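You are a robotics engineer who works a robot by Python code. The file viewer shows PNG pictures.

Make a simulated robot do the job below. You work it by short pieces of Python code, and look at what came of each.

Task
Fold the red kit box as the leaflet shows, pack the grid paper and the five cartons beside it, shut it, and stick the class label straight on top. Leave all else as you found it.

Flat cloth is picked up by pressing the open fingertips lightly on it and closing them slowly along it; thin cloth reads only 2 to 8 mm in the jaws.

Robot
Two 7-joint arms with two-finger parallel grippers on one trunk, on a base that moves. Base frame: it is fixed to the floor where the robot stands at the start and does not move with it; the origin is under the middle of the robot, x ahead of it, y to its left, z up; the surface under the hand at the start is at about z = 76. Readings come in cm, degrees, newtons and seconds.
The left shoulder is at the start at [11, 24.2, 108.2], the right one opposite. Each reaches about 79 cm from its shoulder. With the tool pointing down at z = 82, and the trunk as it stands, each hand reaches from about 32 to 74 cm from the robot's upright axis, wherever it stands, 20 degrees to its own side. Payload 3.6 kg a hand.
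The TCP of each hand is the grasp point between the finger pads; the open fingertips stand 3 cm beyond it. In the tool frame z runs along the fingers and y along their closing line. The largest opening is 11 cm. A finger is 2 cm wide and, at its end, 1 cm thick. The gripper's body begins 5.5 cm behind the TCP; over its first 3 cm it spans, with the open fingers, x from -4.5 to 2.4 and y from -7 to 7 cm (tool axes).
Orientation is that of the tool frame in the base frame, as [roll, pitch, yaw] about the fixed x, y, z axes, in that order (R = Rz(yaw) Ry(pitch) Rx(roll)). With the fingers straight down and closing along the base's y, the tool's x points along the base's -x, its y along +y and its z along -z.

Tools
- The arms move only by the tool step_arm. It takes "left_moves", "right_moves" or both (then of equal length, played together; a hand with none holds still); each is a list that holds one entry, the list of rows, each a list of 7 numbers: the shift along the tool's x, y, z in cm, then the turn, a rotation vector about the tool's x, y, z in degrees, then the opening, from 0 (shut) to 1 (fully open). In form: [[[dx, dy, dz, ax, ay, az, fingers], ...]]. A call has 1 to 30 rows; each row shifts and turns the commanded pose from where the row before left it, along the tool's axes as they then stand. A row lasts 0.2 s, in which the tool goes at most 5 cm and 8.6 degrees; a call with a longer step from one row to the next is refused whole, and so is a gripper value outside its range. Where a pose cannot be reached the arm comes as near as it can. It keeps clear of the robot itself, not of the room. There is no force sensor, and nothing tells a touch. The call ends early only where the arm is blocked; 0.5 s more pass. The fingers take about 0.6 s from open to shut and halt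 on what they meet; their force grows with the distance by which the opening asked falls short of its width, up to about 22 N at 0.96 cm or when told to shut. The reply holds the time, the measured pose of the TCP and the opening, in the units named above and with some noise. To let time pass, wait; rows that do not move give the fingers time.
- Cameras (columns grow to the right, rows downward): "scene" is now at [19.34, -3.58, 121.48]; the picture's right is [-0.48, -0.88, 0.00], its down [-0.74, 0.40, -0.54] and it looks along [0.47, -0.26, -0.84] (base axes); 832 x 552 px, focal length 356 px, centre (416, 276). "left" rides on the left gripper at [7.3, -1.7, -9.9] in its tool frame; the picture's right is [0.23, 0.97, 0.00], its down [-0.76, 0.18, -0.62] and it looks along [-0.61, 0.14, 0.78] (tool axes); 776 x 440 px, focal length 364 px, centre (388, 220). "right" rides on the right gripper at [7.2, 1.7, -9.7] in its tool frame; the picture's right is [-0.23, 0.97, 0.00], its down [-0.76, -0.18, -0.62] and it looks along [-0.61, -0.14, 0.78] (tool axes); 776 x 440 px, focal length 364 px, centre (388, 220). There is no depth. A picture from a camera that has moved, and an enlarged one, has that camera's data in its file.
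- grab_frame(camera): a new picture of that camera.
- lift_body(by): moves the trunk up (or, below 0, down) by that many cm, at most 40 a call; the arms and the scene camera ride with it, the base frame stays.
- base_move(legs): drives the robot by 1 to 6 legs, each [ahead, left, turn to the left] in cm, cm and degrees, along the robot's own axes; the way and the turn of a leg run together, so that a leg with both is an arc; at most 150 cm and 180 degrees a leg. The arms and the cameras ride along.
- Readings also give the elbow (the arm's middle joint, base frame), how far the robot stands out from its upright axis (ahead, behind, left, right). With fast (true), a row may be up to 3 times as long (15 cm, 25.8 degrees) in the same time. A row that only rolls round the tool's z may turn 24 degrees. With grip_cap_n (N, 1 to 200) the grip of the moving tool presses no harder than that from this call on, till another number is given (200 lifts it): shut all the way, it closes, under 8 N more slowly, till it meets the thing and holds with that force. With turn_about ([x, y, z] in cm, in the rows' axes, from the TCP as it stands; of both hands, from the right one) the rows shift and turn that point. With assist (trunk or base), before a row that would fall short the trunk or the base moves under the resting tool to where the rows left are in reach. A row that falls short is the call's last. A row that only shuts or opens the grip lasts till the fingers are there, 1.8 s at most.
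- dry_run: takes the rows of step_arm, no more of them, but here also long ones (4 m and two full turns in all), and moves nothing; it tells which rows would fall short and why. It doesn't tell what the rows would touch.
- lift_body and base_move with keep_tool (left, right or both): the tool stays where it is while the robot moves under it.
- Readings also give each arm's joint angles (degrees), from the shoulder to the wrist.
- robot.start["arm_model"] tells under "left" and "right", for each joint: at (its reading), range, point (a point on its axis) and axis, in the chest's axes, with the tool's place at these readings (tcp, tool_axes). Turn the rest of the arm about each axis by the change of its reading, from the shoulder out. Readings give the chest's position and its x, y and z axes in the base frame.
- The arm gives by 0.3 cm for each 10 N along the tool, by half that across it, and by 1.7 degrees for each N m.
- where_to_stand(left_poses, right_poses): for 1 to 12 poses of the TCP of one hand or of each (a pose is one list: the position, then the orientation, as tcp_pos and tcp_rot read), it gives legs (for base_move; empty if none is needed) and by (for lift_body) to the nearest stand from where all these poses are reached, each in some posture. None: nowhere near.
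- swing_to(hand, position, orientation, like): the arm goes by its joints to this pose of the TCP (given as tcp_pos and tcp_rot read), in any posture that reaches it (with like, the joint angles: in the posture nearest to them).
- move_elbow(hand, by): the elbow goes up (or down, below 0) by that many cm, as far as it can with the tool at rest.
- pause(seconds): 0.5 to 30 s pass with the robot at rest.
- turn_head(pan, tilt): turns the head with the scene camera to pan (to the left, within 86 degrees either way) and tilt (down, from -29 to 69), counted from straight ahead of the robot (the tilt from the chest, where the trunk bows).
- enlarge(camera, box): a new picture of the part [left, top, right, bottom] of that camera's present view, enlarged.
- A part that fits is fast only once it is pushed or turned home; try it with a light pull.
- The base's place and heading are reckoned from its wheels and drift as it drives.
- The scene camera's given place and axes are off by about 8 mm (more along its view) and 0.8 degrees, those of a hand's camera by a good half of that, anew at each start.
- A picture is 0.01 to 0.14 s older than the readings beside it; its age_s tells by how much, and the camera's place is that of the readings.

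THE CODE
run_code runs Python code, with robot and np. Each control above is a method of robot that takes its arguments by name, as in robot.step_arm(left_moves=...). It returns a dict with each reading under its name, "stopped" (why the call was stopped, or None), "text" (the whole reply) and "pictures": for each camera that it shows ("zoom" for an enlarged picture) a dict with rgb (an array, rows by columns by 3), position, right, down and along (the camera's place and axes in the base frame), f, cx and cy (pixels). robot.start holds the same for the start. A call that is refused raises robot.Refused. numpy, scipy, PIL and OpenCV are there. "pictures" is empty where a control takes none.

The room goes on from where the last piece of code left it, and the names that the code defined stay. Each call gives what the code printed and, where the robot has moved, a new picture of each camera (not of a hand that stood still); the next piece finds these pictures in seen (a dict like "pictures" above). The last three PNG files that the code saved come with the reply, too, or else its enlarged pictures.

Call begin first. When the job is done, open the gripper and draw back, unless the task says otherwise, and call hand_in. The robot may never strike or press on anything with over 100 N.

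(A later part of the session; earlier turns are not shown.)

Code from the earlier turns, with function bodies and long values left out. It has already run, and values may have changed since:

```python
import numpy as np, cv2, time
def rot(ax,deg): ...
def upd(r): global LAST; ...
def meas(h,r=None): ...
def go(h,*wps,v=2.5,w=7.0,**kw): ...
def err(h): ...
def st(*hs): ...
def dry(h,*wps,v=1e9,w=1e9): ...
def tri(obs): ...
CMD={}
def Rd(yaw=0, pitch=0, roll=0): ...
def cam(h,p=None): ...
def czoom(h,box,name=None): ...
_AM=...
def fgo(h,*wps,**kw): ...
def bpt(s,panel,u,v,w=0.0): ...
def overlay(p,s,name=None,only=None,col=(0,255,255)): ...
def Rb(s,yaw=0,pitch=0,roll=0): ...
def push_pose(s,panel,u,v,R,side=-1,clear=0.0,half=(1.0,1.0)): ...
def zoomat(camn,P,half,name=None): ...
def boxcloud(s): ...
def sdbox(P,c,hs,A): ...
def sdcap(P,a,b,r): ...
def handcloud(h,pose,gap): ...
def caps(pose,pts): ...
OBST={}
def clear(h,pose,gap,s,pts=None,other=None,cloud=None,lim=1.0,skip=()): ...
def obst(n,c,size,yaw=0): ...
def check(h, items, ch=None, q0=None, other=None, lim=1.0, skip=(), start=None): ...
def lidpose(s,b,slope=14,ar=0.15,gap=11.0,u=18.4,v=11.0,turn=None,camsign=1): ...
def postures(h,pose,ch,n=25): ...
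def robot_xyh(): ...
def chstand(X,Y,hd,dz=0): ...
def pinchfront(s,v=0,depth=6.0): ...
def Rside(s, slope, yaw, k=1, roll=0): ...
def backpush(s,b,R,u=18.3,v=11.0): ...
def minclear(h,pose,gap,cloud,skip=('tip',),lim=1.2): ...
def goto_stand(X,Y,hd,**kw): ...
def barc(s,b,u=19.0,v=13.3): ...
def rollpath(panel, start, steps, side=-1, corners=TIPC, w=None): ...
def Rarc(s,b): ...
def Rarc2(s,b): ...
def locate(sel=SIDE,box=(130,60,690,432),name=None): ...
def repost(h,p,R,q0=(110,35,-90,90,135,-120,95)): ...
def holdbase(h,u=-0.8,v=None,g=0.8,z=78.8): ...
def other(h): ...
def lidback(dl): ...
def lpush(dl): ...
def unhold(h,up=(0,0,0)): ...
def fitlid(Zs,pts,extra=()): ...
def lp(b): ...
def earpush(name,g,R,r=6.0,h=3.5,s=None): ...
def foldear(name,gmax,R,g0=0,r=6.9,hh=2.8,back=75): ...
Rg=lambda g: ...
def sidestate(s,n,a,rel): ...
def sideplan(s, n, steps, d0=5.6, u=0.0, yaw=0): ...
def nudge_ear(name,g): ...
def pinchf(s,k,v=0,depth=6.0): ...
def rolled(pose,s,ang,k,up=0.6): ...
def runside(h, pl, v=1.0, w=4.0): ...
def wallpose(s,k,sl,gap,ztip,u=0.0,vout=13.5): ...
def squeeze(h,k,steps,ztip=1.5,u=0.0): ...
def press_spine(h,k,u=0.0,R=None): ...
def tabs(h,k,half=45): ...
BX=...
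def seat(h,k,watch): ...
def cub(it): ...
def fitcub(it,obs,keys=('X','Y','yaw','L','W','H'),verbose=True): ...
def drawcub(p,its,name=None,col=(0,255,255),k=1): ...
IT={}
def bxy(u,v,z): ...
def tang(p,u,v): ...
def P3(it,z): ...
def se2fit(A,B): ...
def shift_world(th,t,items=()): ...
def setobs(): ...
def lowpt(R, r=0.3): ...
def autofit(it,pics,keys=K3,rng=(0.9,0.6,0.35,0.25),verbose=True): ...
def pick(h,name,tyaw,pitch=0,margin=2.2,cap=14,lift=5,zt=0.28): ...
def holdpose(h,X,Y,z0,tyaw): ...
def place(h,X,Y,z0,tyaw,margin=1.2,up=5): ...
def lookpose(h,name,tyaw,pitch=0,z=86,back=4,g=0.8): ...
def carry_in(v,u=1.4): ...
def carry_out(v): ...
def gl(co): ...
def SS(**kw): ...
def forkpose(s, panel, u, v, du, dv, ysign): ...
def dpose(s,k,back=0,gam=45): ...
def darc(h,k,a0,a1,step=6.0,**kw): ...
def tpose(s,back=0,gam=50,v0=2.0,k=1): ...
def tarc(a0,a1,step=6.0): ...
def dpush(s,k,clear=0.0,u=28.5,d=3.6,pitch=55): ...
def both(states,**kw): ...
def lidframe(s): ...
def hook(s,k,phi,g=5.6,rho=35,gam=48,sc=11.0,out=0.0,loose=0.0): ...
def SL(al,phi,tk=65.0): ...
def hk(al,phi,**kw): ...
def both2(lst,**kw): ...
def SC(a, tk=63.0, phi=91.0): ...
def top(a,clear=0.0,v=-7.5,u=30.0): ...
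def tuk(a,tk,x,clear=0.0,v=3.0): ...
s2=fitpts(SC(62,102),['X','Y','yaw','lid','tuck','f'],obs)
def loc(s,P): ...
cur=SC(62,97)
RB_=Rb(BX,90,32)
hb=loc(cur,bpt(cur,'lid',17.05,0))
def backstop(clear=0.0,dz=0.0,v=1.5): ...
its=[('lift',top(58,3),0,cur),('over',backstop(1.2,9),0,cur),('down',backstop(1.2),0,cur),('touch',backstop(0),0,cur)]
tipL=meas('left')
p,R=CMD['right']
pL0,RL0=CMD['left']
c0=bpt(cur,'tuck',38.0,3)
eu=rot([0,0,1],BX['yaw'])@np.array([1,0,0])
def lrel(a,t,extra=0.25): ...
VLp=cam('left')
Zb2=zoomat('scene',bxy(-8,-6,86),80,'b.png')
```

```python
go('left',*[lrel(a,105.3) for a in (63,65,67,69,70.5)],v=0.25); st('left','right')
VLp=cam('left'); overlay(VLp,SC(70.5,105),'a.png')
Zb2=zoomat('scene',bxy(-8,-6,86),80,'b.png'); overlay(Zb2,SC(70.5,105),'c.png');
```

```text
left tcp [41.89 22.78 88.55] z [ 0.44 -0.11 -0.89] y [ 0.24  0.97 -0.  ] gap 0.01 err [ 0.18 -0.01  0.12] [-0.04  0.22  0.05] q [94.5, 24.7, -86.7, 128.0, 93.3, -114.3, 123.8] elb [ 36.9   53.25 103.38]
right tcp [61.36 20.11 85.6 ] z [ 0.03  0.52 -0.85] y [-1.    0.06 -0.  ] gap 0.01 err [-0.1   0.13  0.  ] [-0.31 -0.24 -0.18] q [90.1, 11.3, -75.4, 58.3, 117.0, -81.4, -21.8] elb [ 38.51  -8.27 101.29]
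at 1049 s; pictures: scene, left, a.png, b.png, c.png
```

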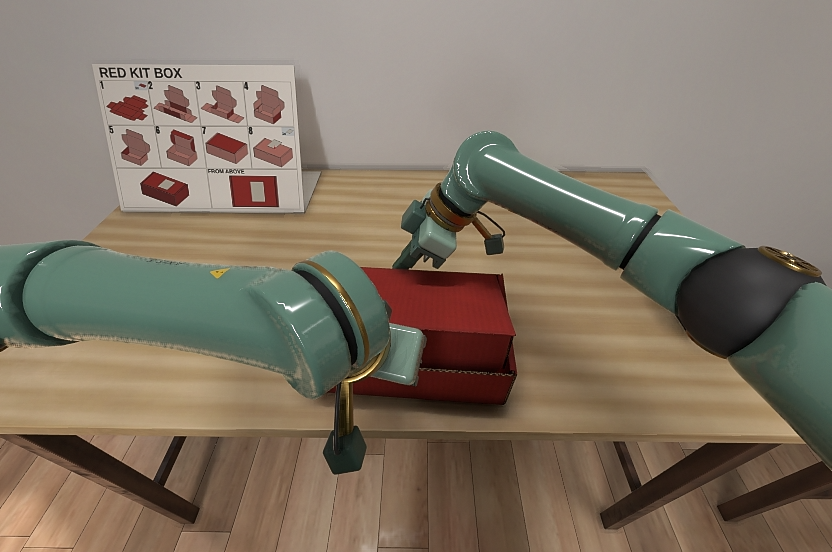

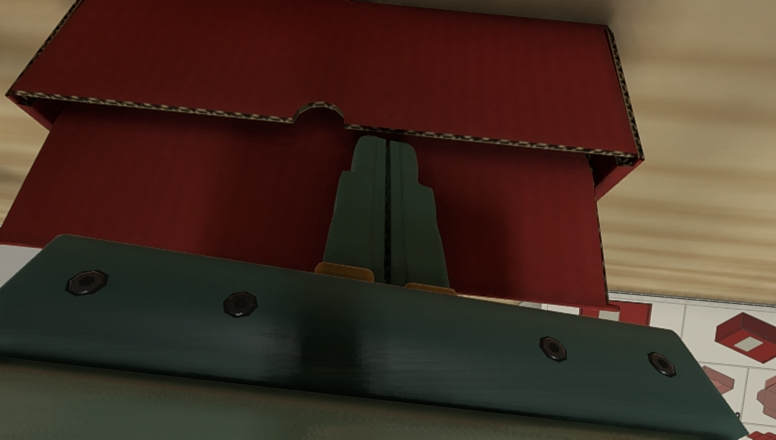

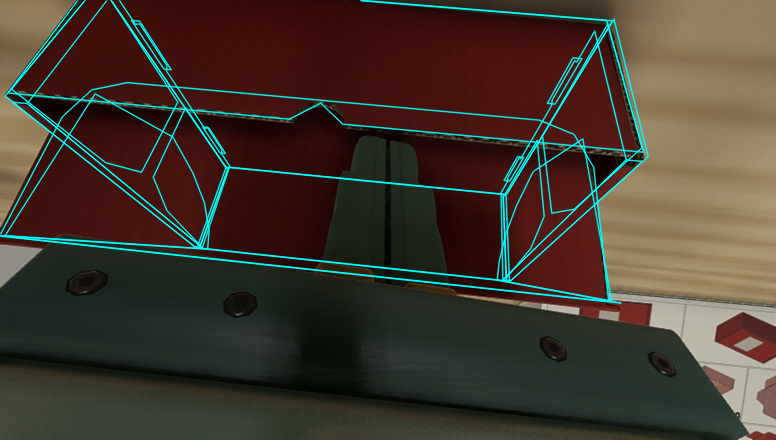

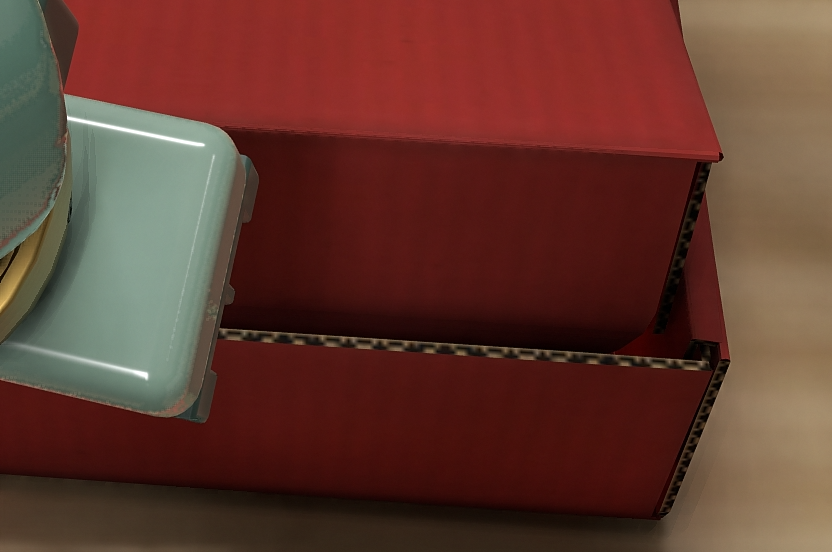

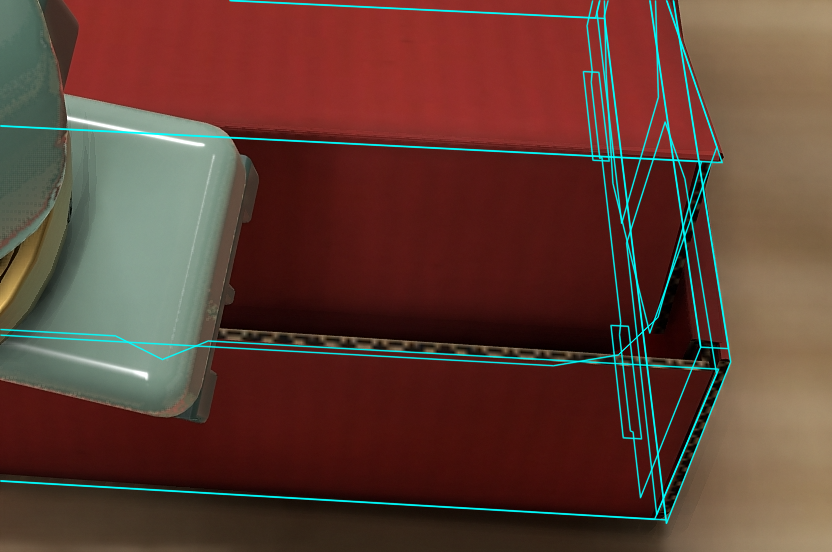

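```python
RT_=Rb(BX,90,22)
def top(a,clear=0.0,v=-7.0,u=29.5): return push_pose(SC(a),'lid',u,v,RT_,-1,clear)
check('right',[('up',top(70,2),0,SC(70,105)),('on',top(70),0,SC(70,105))],lim=2.5,other=other('right'))
go('right',backstop(1.0,0.3),v=0.3)
go('right',backstop(1.2,10),v=1.5)
fgo('right',(top(70,2)[0]+[3,0,3],RT_),top(70,1.5),v=1.5)
go('right',top(70,0.0),v=0.4); st('right')
VLp=cam('left'); overlay(VLp,SC(70,105),'a.png');
```

```text
up [49.  11.  94.2] ik 0.0 mg 40 [101  36 -80 104 124 -93   9] elb [ 35 -21 108] {'tip+:lid': 2.05, 'tip-:lid': 2.38}
on [48.3 11.1 92.3] ik 0.0 mg 38 [ 99  37 -80 106 121 -91   9] elb [ 35 -22 106] {'tip+:lid': 0.28, 'fin+:lid': 2.47, 'tip-:lid': 0.51}
right tcp [48.28 11.02 92.31] z [ 0.02  0.37 -0.93] y [-1.    0.06  0.  ] gap 0.01 err [ 0.01 -0.04  0.01] [ 0.01  0.09 -0.08] q [100.3, 37.3, -81.7, 106.1, 121.7, -90.0, 8.4] elb [ 34.74 -21.87 107.05]
at 1056 s; pictures: scene, right, a.png
```

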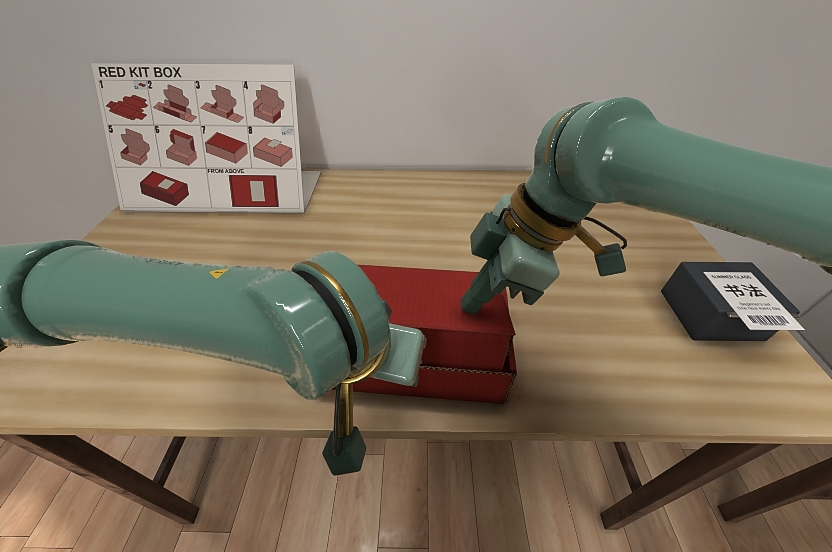

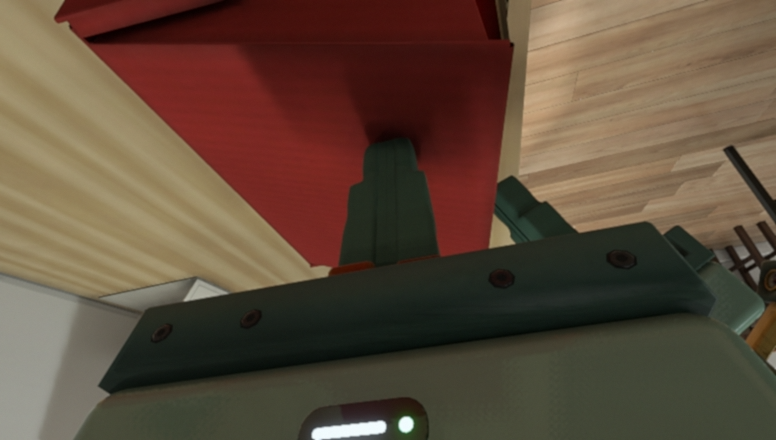

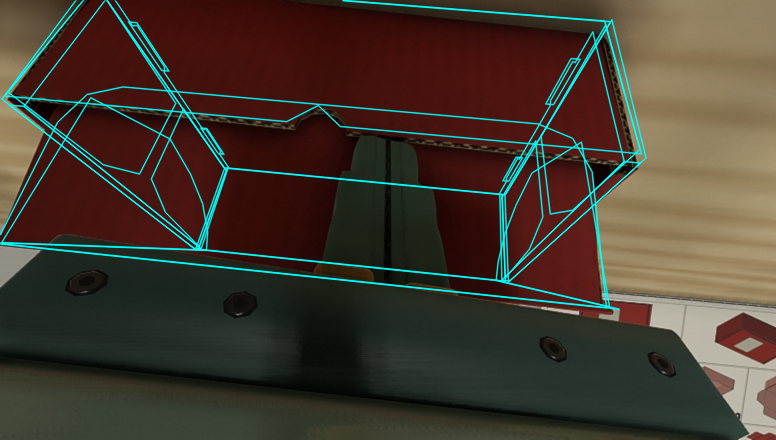

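```python
BX['X']+=0.4; BX['yaw']-=0.5
p,R=CMD['left']
go('left',(p-eu*1.2+[0,0,0.3],R),v=0.3); go('left',(p-eu*2.5+[0,2,4],R),v=1.0)
fgo('left',(np.array([42,36,96.]),Rd(-40,30)),(np.array([45,43,89.]),Rd(-85,35),1.0))
Zb2=zoomat('scene',(51,19,84),150,'a.png')
go('right',*[top(a) for a in (72,74,76,78,80,82)],v=0.3); st('right')
Zb2=zoomat('scene',(51,19,84),150,'b.png'); overlay(cam('left'),SC(82,96),'c.png');
```

```text
right tcp [47.73 11.11 89.57] z [ 0.02  0.38 -0.93] y [-1.    0.05  0.  ] gap 0.01 err [-0.07 -0.02 -0.07] [ 0.11  0.18 -0.04] q [97.0, 37.6, -82.4, 107.5, 117.5, -87.6, 8.0] elb [ 35.04 -21.74 105.15]
at 1064 s; pictures: scene, right, left, a.png, b.png, c.png
```

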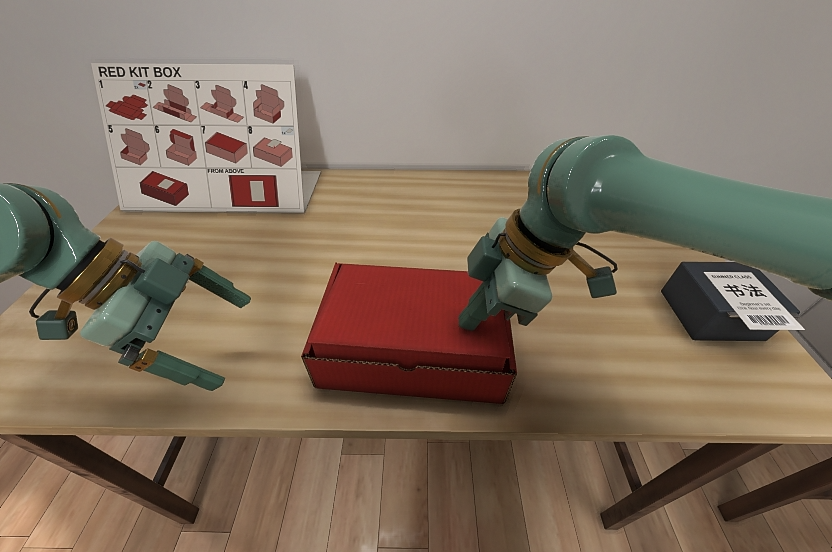

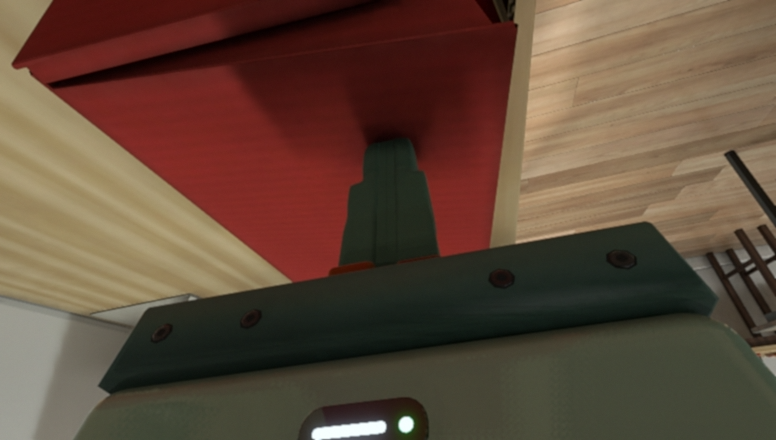

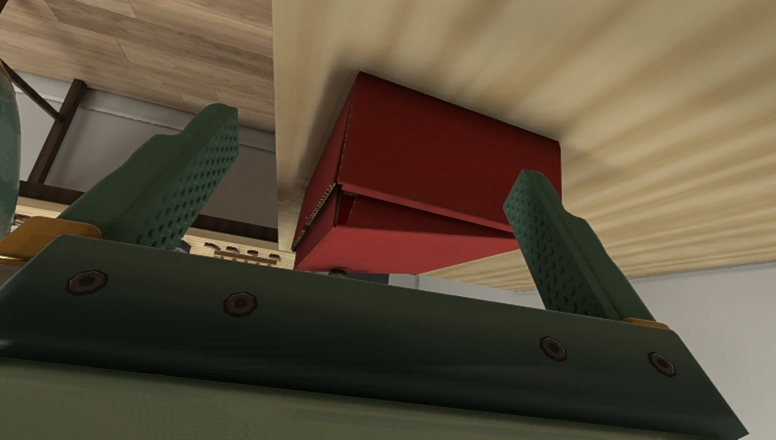

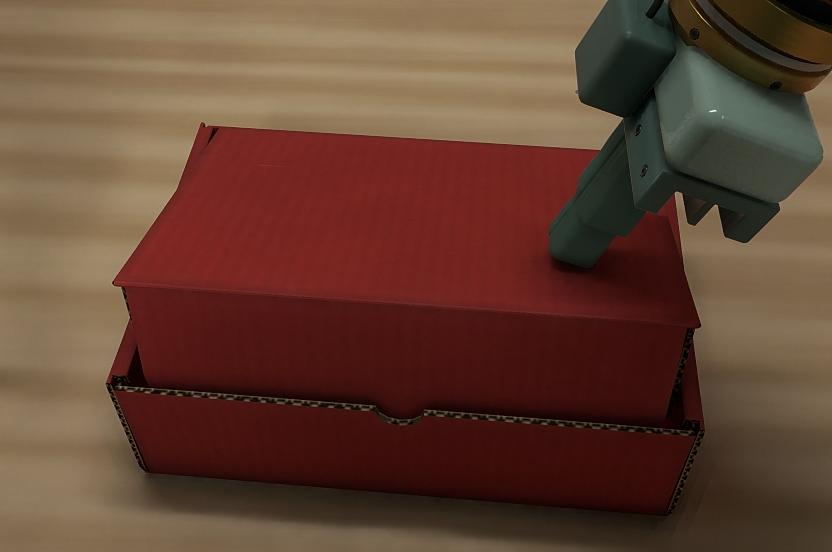

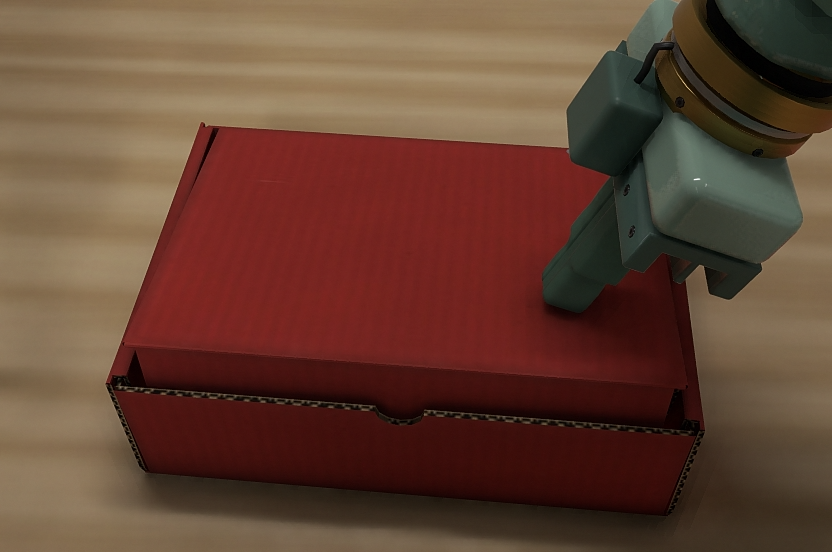

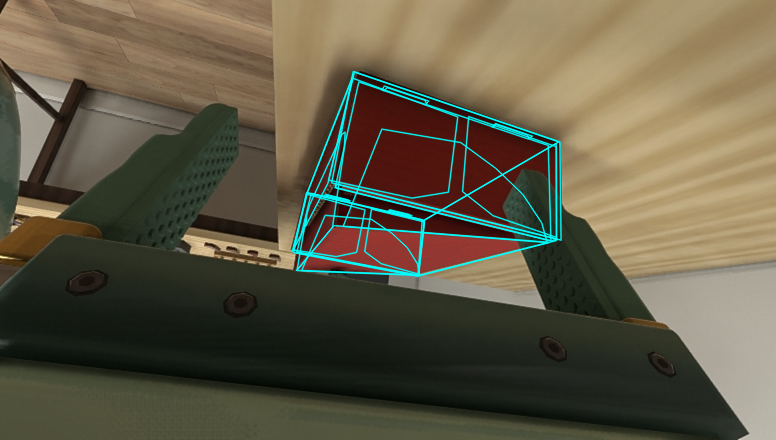

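```python
for a in (84,86,88,89,90,90.8):
    go('right',top(a),v=0.25); e,wv=err('right'); print(a,e.round(2),wv.round(2))
    if e[2]>0.4: break
Zb2=zoomat('scene',(51,19,84),150,'a.png'); Z=zoomat('left',bxy(-4,12,84.5),170,'b.png')
```

```text
84 [ 0.02 -0.01 -0.12] [0.01 0.28 0.09]
86 [ 0.03 -0.1   0.05] [-0.09  0.1   0.02]
88 [ 0.09 -0.18  0.05] [0.01 0.19 0.05]
89 [-0.04 -0.1   0.04] [ 0.01  0.19 -0.05]
90 [ 0.13 -0.17  0.06] [-0.09  0.19 -0.05]
90.8 [-0.02 -0.17  0.08] [-0.09  0.1   0.02]
at 1068 s; pictures: scene, right, a.png, b.png
```

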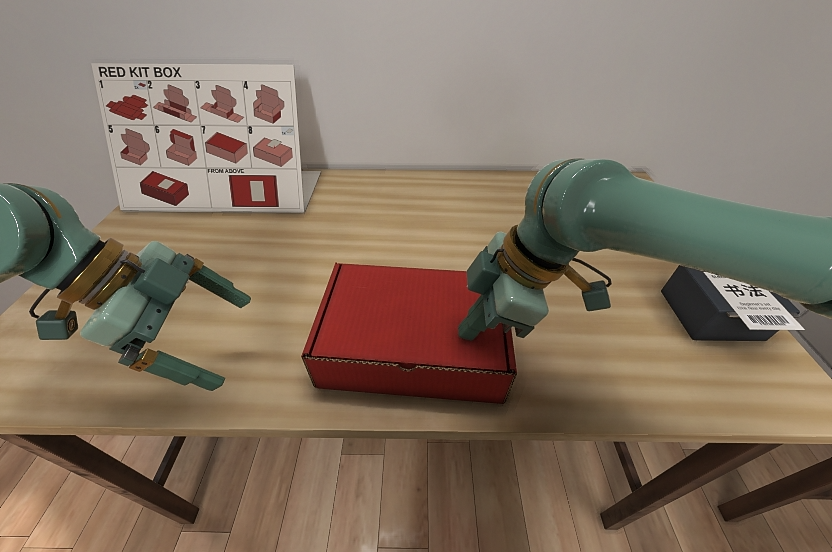

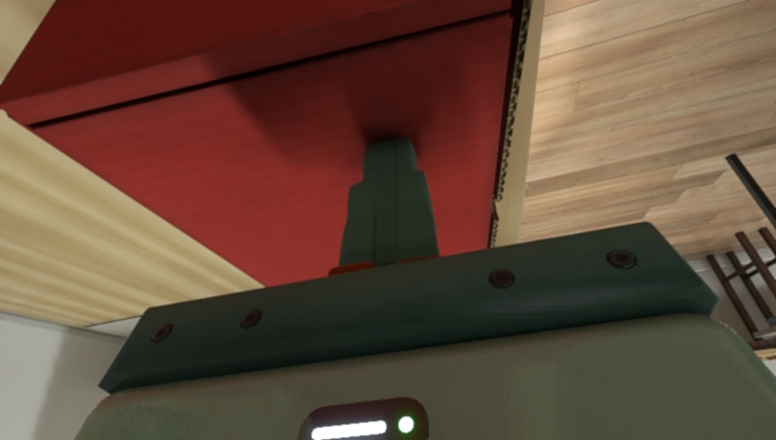

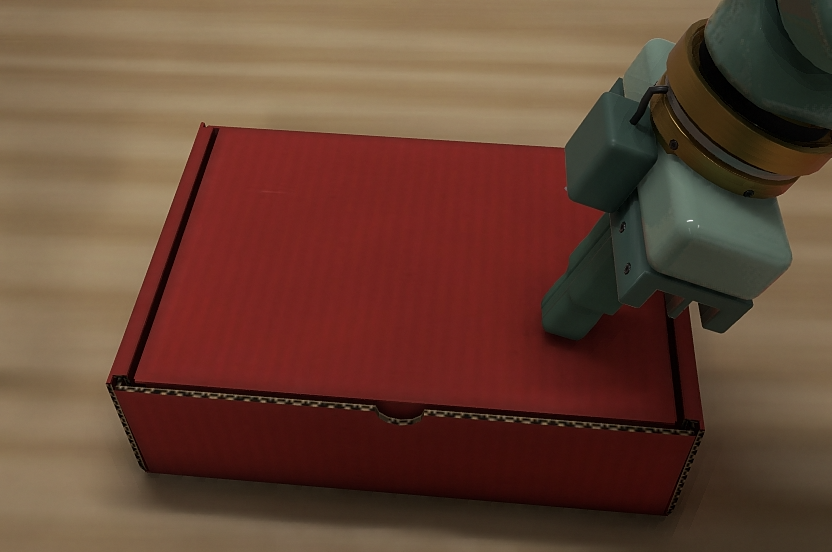

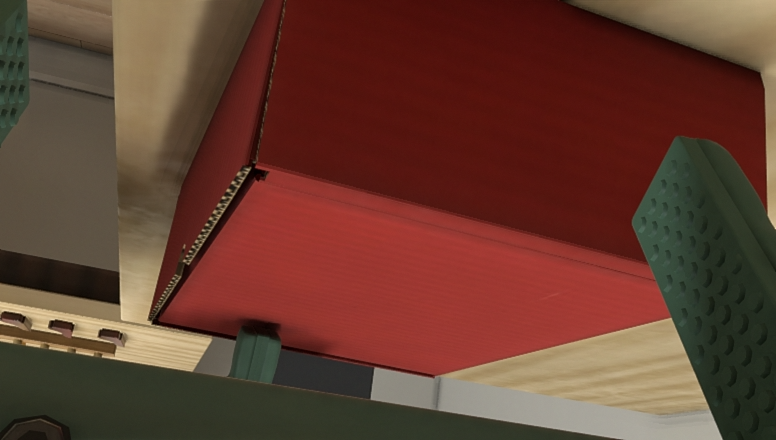

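```python
p,R=CMD['right']
go('right',(p+[0,0,1.2],R),v=0.2); go('right',(p+[0,0,5],R),v=1.0)
fgo('right',(np.array([45,-6,90.]),Rd(85,35),1.0))
Z0=zoomat('left',bxy(-4,12,84.5),170)
upd(robot.pause(seconds=6))
Zb2=zoomat('scene',(51,19,84),150,'a.png'); Z=zoomat('left',bxy(-4,12,84.5),170,'b.png'); Z1=zoomat('right',bxy(-4,-12,84.5),170,'c.png')
print(np.abs(Z0['rgb'].astype(int)-Z['rgb']).mean())
```

```text
3.3492687831927523
at 1078 s; pictures: scene, right, a.png, b.png, c.png
```

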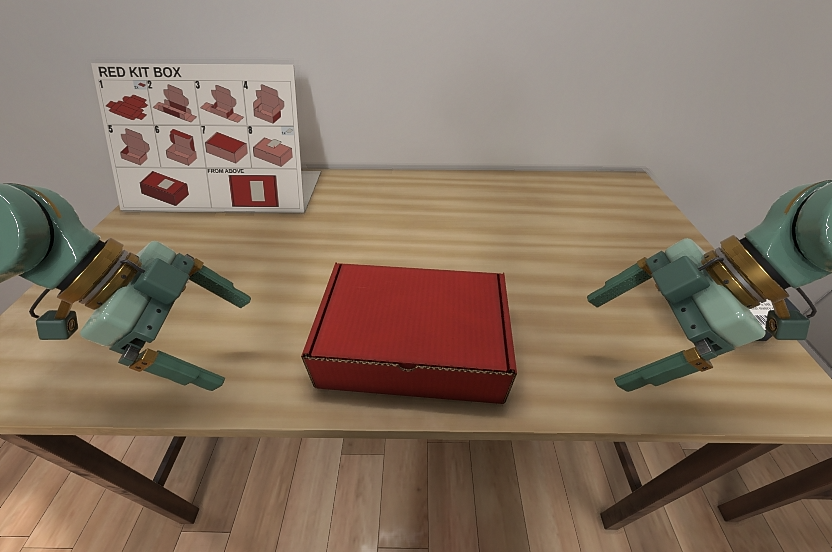

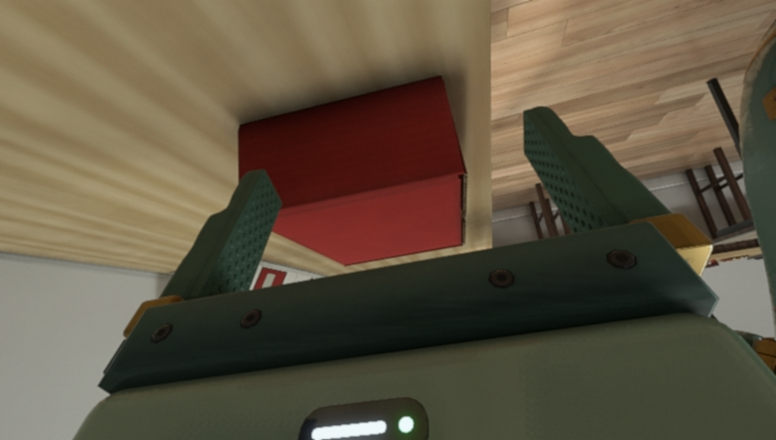

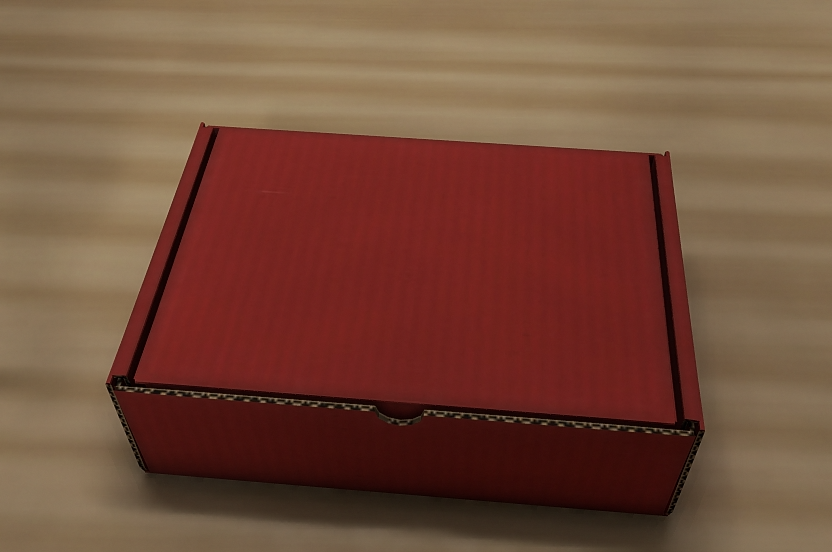

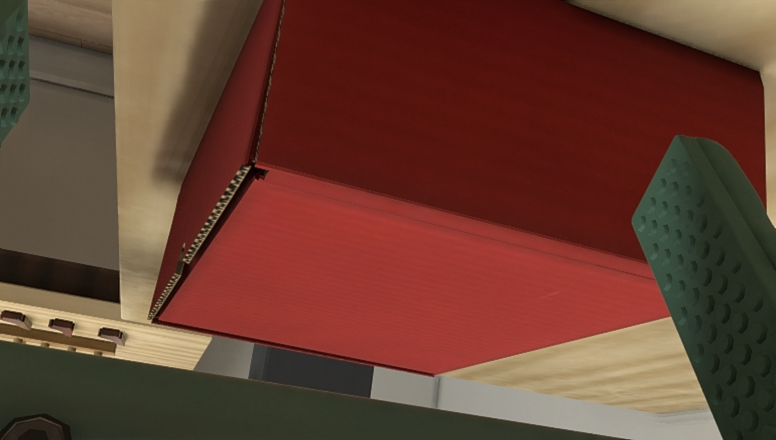

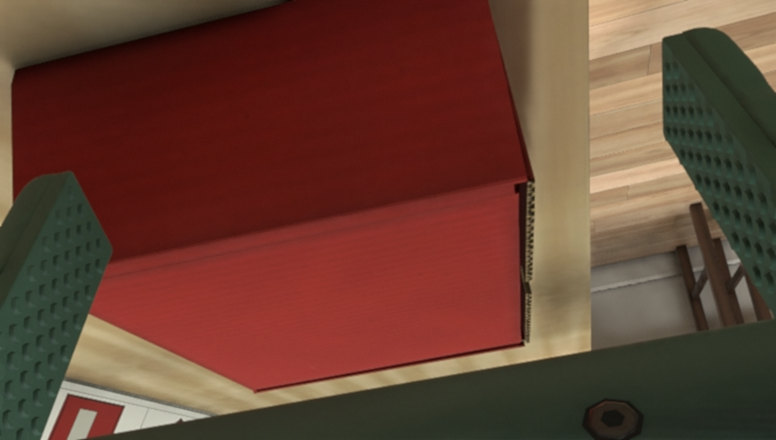

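```python
Za=czoom('scene',[195,155,325,241],'a.png')
Zc=czoom('scene',[110,110,310,243],'b.png')
fgo('right',(np.array([44,-14,96.]),Rd(40,20)),(np.array([42,-30,94.]),Rd(0,10),1.0)); st('right')
VD=cam('right')
```

```text
right tcp [ 41.93 -30.24  94.07] z [ 0.17  0.   -0.99] y [0. 1. 0.] gap 10.98 err [-0.05 -0.17  0.05] [ 0.07  0.21 -0.06] q [92.2, 91.6, -69.8, 109.5, 124.0, -106.9, 52.8] elb [ 10.34 -36.76 108.99]
at 1082 s; pictures: scene, right, a.png, b.png
```

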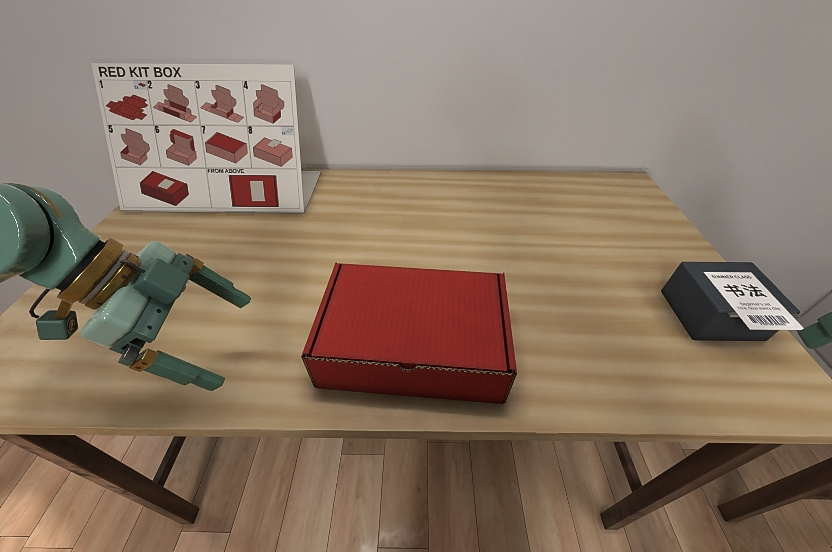

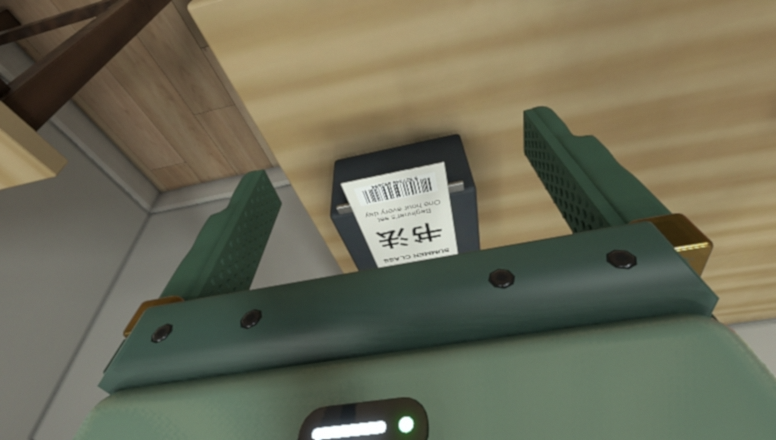

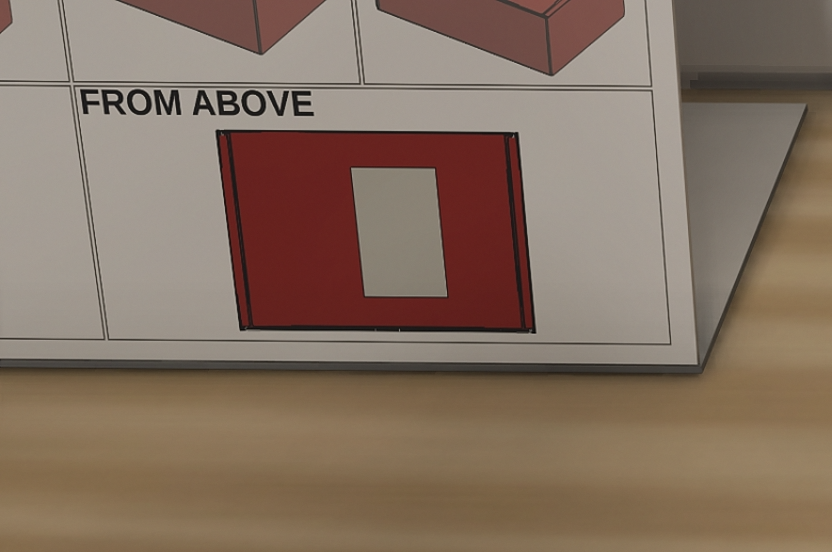

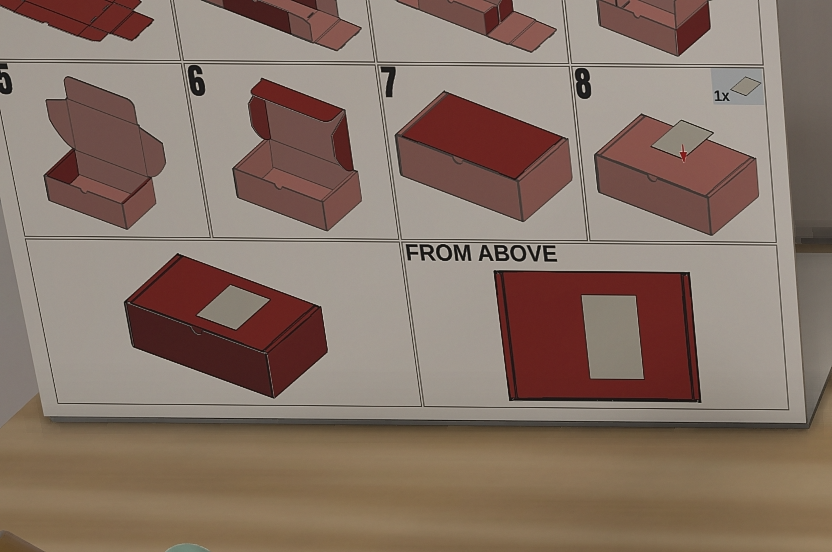

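```python
Hh=cv2.getPerspectiveTransform(np.float32([[216,129],[519,132],[537,334],[240,331]]),np.float32([[8.9,13.55],[8.9,-13.55],[-8.9,-13.55],[-8.9,13.55]]))
LP=cv2.perspectiveTransform(np.float32([[[351,167],[436,168],[448,297],[364,297]]]),Hh)[0]; print(LP.round(2),LP.mean(0))
ZD0=zoomat('scene',(56,-31,83),70,'a.png')
fgo('right',(np.array([47,-30,92.]),Rd(0,0),1.0)); ZD1=zoomat('right',(55,-30.5,83.5),150,'b.png')
fgo('right',(np.array([52,-20,91.]),Rd(-70,15),1.0)); st('right'); ZD2=zoomat('right',(55,-30.5,83),190,'c.png')
```

```text
[[ 5.72  1.82]
 [ 5.7  -5.81]
 [-5.66 -5.75]
 [-5.74  1.89]] [ 0.01 -1.96]
right tcp [ 51.99 -19.95  91.14] z [ 0.09 -0.25 -0.97] y [ 0.94  0.34 -0.  ] gap 10.98 err [-0.01  0.03  0.1 ] [-0.07 -0.02 -0.14] q [106.7, 61.4, -90.2, 100.1, 117.1, -118.7, 148.9] elb [ 26.   -31.25 108.73]
at 1086 s; pictures: scene, right, a.png, b.png, c.png
```

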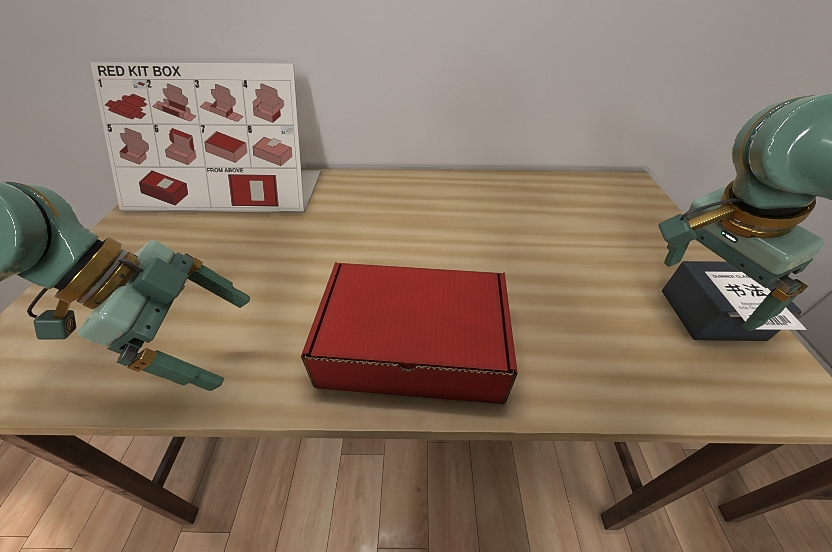

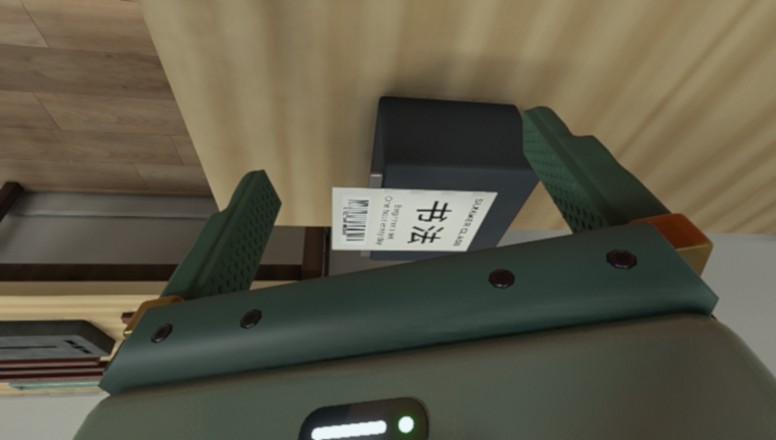

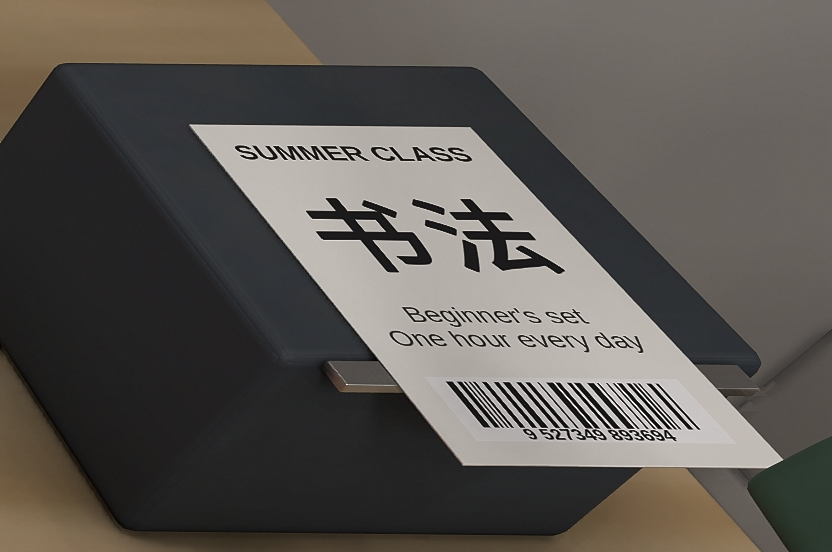

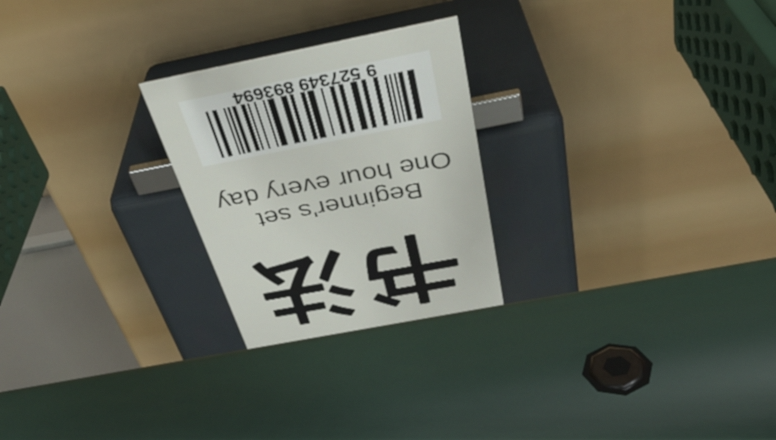

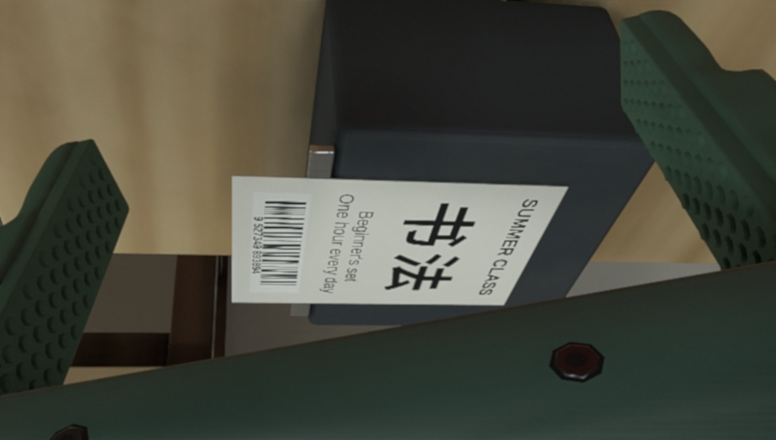

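```python
for n,o in dict(NL=[(ZD0,464,464),(ZD1,458,16),(ZD2,232,176),(VD,445,162)],NLh=[(ZD1,458,16),(ZD2,232,176),(VD,445,162)],NR=[(ZD1,139,83),(ZD2,232,302),(VD,341,182)],FL=[(ZD0,190,125),(ZD2,568,187)],FR=[(ZD0,471,127),(ZD2,503,305)],bar=[(ZD0,346,385),(ZD1,520,95),(ZD2,310,152)],barback=[(ZD1,523,120),(ZD2,334,153),(ZD0,327,361)]).items():
    print(n,tri(o))
LB=dict(X=56,Y=-31,yaw=0,L=11.4,W=7.6,H=0.02,z0=84)
obs=[(ZD1,(-1,1,1),(458,16)),(ZD2,(-1,1,1),(232,176)),(VD,(-1,1,1),(445,162)),(ZD1,(-1,-1,1),(139,83)),(ZD2,(-1,-1,1),(232,302)),(VD,(-1,-1,1),(341,182)),(ZD2,(1,1,1),(568,187)),(ZD2,(1,-1,1),(503,305))]
LB=fitcub(LB,obs,keys=('X','Y','yaw','z0','L','W'))
LB0=fitcub(LB,[(ZD0,(-1,1,1),(464,464)),(ZD0,(1,1,1),(190,125)),(ZD0,(1,-1,1),(471,127))]+obs,keys=('X','Y','yaw','z0','L','W'))
```

```text
NL (array([ 49.52, -27.78,  83.52]), [array([8.7, 8.5]), array([ 3.9, -1.5]), array([6.5, 1.8]), array([0.7, 0.2])])
NLh (array([ 49.42, -27.82,  83.54]), [array([ 1.7, -4.6]), array([3.4, 3. ]), array([ 0. , -0.6])])
NR (array([ 49.36, -35.44,  83.5 ]), [array([-0.7, -5.3]), array([2.1, 1.6]), array([0.4, 0.3])])
FL (array([ 59.93, -26.45,  84.68]), [array([ 0.1, -0.1]), array([ 0. , -0.1])])
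FR (array([ 60.12, -34.1 ,  84.4 ]), [array([-2.5,  2.3]), array([0.6, 1.9])])
bar (array([ 51.96, -26.61,  83.44]), [array([8.5, 7. ]), array([ 4.8, -1.9]), array([6.7, 1.3])])
barback (array([ 52.72, -26.62,  83.42]), [array([ 4.4, -1.2]), array([6.4, 1. ]), array([8.3, 7. ])])
{'X': 55.07, 'Y': -31.66, 'yaw': -0.22, 'L': 11.32, 'W': 7.63, 'H': 0.02, 'z0': 83.46} res [0.14 0.12 0.08 0.11 0.13 0.05 0.05 0.04]
{'X': 55.23, 'Y': -31.58, 'yaw': -0.23, 'L': 11.46, 'W': 7.66, 'H': 0.02, 'z0': 83.48} res [0.35 0.17 0.25 0.16 0.21 0.1  0.09 0.21 0.16 0.26 0.27]
at 1086 s; pictures: none, as the robot has not moved
```

```python
obst('disp',(58.6,-31.7,79.7),(11.8,12,7.4),0)
def RH(yaw=0,down=0): return rot([0,0,1],yaw)@rot([0,1,0],down)@np.array([[0,0,1],[1,0,0],[0,1,0]],float)
Rg=RH(LB['yaw']); near=LB['X']-5.7
pg=np.array([near+1.9-3,LB['Y'],83.55]); print(pg)
shut=SC(90.5,92)
for k in list(OBST): 
    if k in IT: OBST.pop(k)
check('right',[('a',(np.array([40,-30,94.]),Rd(0,30)),3,shut),('b',(np.array([39,-31,90.]),Rd(0,60)@rot([0,0,1],45)),3,shut),('c',(pg+[-5,0,0],Rg),3,shut),('d',(pg,Rg),3,shut),('e',(pg+[-6,0,6],Rg),0,shut)],lim=2.5)
pp=bxy(-5.7+1.9-3,-1.96,86.2)
for stand in [(-3,18.2,0),(-12,18,0),(-12,25,0),(-14,30,0),(-10,22,10)]:
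    print(stand); ch=chstand(*stand)
    check('right',[('pl',(pp,RH(BX['yaw'],7)),0,shut),('out',(pp+[-5,0,0.5],RH(BX['yaw'],7)),0,shut)],ch=ch,lim=1.0,q0=(60,40,-60,110,40,-40,150))
    check('left',[('pr',(bxy(3.5,-1,87.7),Rd(-60,25)),0,shut)],ch=ch,lim=0.01,q0=(100,30,-80,90,120,-100,30))
```

```text
[ 48.27 -31.66  83.55]
a [ 40. -30.  94.] ik 0.0 mg 19 [102 107 -83 125 105 -76  42] elb [  2 -36 109] {}
b [ 39. -31.  90.] ik 0.0 mg 13 [ 109  123 -111  131   56  -24   82] elb [ -6 -33 106] {}
c [ 43.3 -31.7  83.6] ik 9.8 mg 1 [ 150  134 -146  111   46   13   88] elb [ -4 -29  92] {'rail:table': 1.65}
d [ 48.3 -31.7  83.6] ik 16.4 mg 1 [ 161  134 -146  107   49    8   87] elb [  0 -29  90] {'rail:table': 1.65, 'tip-:disp': 1.43}
e [ 42.3 -31.7  89.6] ik 0.0 mg 4 [ 145  135 -143  120   55    4   89] elb [ -5 -29  93] {}
(-3, 18.2, 0)
pl [45.  17.5 86.2] ik 0.0 mg 13 [  5 -10 -45 118 -54 -61 154] elb [ 5  2 78] {'tip-:lid': 0.35, 'fin-:f': 0.41, 'fin-:lid': 0.32, 'fin-:tuck': 0.43}
out [40.  17.5 86.7] ik 0.0 mg 14 [ -4  -9 -50 124 -61 -61 155] elb [ 0  1 79] {'tip-:f': 0.75}
pr [55.3 17.8 87.7] ik 0.0 mg 42 [ 92  19 -79  90  99 -86  34] elb [ 38  50 102] {}
(-12, 18, 0)
pl [45.  17.5 86.2] ik 0.0 mg 11 [ 20 -12 -38 105 -45 -60 154] elb [ 4  2 78] {'tip-:lid': 0.35, 'fin-:f': 0.41, 'fin-:lid': 0.32, 'fin-:tuck': 0.43}
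out [40.  17.5 86.7] ik 0.0 mg 11 [ 12 -12 -42 113 -49 -61 152] elb [ 0  3 78] {'tip-:f': 0.75}
pr [55.3 17.8 87.7] ik 0.0 mg 31 [ 93   8 -73  59 102 -86  12] elb [ 30  44 102] {}
(-12, 25, 0)
pl [45.  17.5 86.2] ik 0.0 mg 16 [ 16  -7 -29 114 -36 -53 142] elb [ 2  7 77] {'tip-:lid': 0.35, 'fin-:f': 0.41, 'fin-:lid': 0.32, 'fin-:tuck': 0.43}
out [40.  17.5 86.7] ik 0.0 mg 15 [  7  -8 -32 123 -40 -53 140] elb [-3  7 77] {'tip-:f': 0.75}
pr [55.3 17.8 87.7] ik 0.0 mg 18 [ 95  -5 -74  45 101 -83  11] elb [ 30  44 104] {}
(-14, 30, 0)
pl [45.  17.5 86.2] ik 0.0 mg 18 [ 17  -5 -21 115 -26 -49 133] elb [ 1 10 77] {'tip-:lid': 0.35, 'fin-:f': 0.41, 'fin-:lid': 0.32, 'fin-:tuck': 0.43}
out [40.  17.5 86.7] ik 0.0 mg 18 [  8  -5 -23 125 -28 -50 131] elb [-4 10 77] {'tip-:f': 0.75}
pr [55.3 17.8 87.7] ik 9.2 mg 1 [100 -22 -57   3  88 -77 -11] elb [ 25  41 107] {}
(-10, 22, 10)
pl [45.  17.5 86.2] ik 0.0 mg 16 [  8  -7 -25 123 -42 -56 145] elb [ 3  5 77] {'tip-:lid': 0.35, 'fin-:f': 0.41, 'fin-:lid': 0.32, 'fin-:tuck': 0.43}
out [40.  17.5 86.7] ik 0.0 mg 14 [ -1  -8 -30 130 -49 -55 145] elb [-2  5 78] {'tip-:f': 0.75}
pr [55.3 17.8 87.7] ik 0.0 mg 4 [ 96 -19 -73  32 102 -83   1] elb [ 27  41 104] {}
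at 1086 s; pictures: none, as the robot has not moved
```

```python
Rpl_=RH(BX['yaw'],7)
for stand in [(-3,18.2,0),(-12,18,0),(-12,12,0),(-12,18,-10)]:
    print(stand); ch=chstand(*stand)
    check('right',[('pl',(pp,Rpl_),0,shut),('hi',(pp+[-2,0,5],Rpl_),0,shut),('mid',(np.array([42,-8,91.]),RH(0,5)),0,shut),('e',(pg+[-6,0,6],Rg),0,shut),('d',(pg,Rg),3,shut),('c',(pg+[-5,0,0],Rg),3,shut)],ch=ch,lim=0.3,q0=(30,10,-50,110,-30,-50,145))
print(_AM['right'].keys() if isinstance(_AM['right'],dict) else type(_AM['right']))
print([j['range'] for j in robot.start['arm_model']['right']['joints']] if 'joints' in robot.start['arm_model']['right'] else robot.start['arm_model']['right'])
```

```text
(-3, 18.2, 0)
pl [45.  17.5 86.2] ik 0.0 mg 13 [  5 -10 -45 118 -54 -61 153] elb [ 5  2 78] {}
hi [43.  17.5 91.2] ik 0.0 mg 9 [  3 -14 -49 126 -51 -66 144] elb [ 4  4 78] {}
mid [42. -8. 91.] ik 7.8 mg 1 [-12  12   2 143   8 -45 116] elb [ -3 -12  79] {}
e [ 42.3 -31.7  89.6] ik 0.6 mg 24 [-32  45  36 120  42   2 102] elb [ -5 -29  92] {}
d [ 48.3 -31.7  83.6] ik 0.0 mg 40 [-13  46  17 104  39   7  97] elb [  1 -29  88] {}
c [ 43.3 -31.7  83.6] ik 0.0 mg 34 [-26  45  24 110  38  11  96] elb [ -4 -29  90] {}
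(-12, 18, 0)
pl [45.  17.5 86.2] ik 0.0 mg 11 [ 20 -12 -38 105 -45 -60 153] elb [ 4  2 78] {}
hi [43.  17.5 91.2] ik 0.0 mg 8 [ 19 -15 -39 113 -40 -66 145] elb [ 4  4 79] {}
mid [42. -8. 91.] ik 0.0 mg 9 [  8  11  -1 135  12 -51 116] elb [ -1 -12  77] {}
e [ 42.3 -31.7  89.6] ik 0.0 mg 35 [ -7  48  21 109  44  -7 100] elb [ -6 -30  88] {}
d [ 48.3 -31.7  83.6] ik 0.0 mg 54 [10 48  1 90 41  4 95] elb [  1 -29  87] {}
c [ 43.3 -31.7  83.6] ik 0.0 mg 45 [-3 47 11 99 43  4 93] elb [ -4 -29  87] {}
(-12, 12, 0)
pl [45.  17.5 86.2] ik 0.0 mg 5 [ 24 -18 -43  94 -52 -63 162] elb [ 6  0 80] {}
hi [43.  17.5 91.2] ik 0.0 mg 2 [ 23 -21 -44 103 -47 -69 153] elb [ 5  1 80] {}
mid [42. -8. 91.] ik 0.0 mg 9 [ 10   5 -11 135  -2 -54 121] elb [  0 -14  77] {}
e [ 42.3 -31.7  89.6] ik 0.0 mg 27 [ -2  36  18 117  35 -19 105] elb [ -5 -31  84] {}
d [ 48.3 -31.7  83.6] ik 0.0 mg 45 [11 35  6 99 32 -8 98] elb [  0 -30  83] {}
c [ 43.3 -31.7  83.6] ik 0.0 mg 36 [ -1  34  12 108  33  -7  97] elb [ -5 -30  83] {}
(-12, 18, -10)
pl [45.  17.5 86.2] ik 0.0 mg 6 [ 25 -17 -46  94 -46 -58 156] elb [ 4  2 80] {}
hi [43.  17.5 91.2] ik 0.0 mg 4 [ 24 -19 -47 103 -40 -64 147] elb [ 3  4 80] {}
mid [42. -8. 91.] ik 0.0 mg 17 [ 18   9 -15 127   9 -51 117] elb [ -1 -12  77] {}
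e [ 42.3 -31.7  89.6] ik 0.0 mg 40 [ 16  46  -2 104  42 -12 101] elb [ -5 -30  86] {}
d [ 48.3 -31.7  83.6] ik 0.0 mg 60 [ 31  43 -20  84  41   2  94] elb [  1 -29  86] {}
c [ 43.3 -31.7  83.6] ik 0.0 mg 50 [ 18  45 -10  94  42   0  93] elb [ -5 -29  86] {}
dict_keys(['at', 'pt', 'ax', 'tcp', 'R', 'rng'])
{'at': [37.55, 143.23, -26.02, 117.5, 163.31, -90.44, 24.69], 'range': [[-66.0, 170.0], [-23.0, 147.0], [-147.0, 147.0], [2.0, 144.0], [-164.0, 164.0], [-164.0, 164.0], [-172.0, 172.0]], 'point': [[1.94, -17.37, 0.02], [1.94, -24.17, 0.02], [-2.64, -29.77, 5.96], [-10.76, -43.87, 20.82], [-1.64, -46.21, 22.99], [17.93, -46.9, 23.16], [19.32, -46.91, 17.83]], 'axis': [[0.0, -1.0, 0.0], [-0.7926, 0.0, -0.6098], [-0.4885, -0.5985, 0.6349], [0.0196, 0.7199, 0.6938], [0.9993, -0.0353, 0.0083], [0.476, -0.7871, -0.3922], [0.2525, -0.0006, -0.9676]], 'slides': [False, False, False, False, False, False, False], 'tcp': [22.73, -46.92, 4.77], 'tool_axes': [[-0.9676, 0.0003, -0.2525], [0.0005, 1.0, -0.0005], [0.2525, -0.0006, -0.9676]]}
at 1086 s; pictures: none, as the robot has not moved
```

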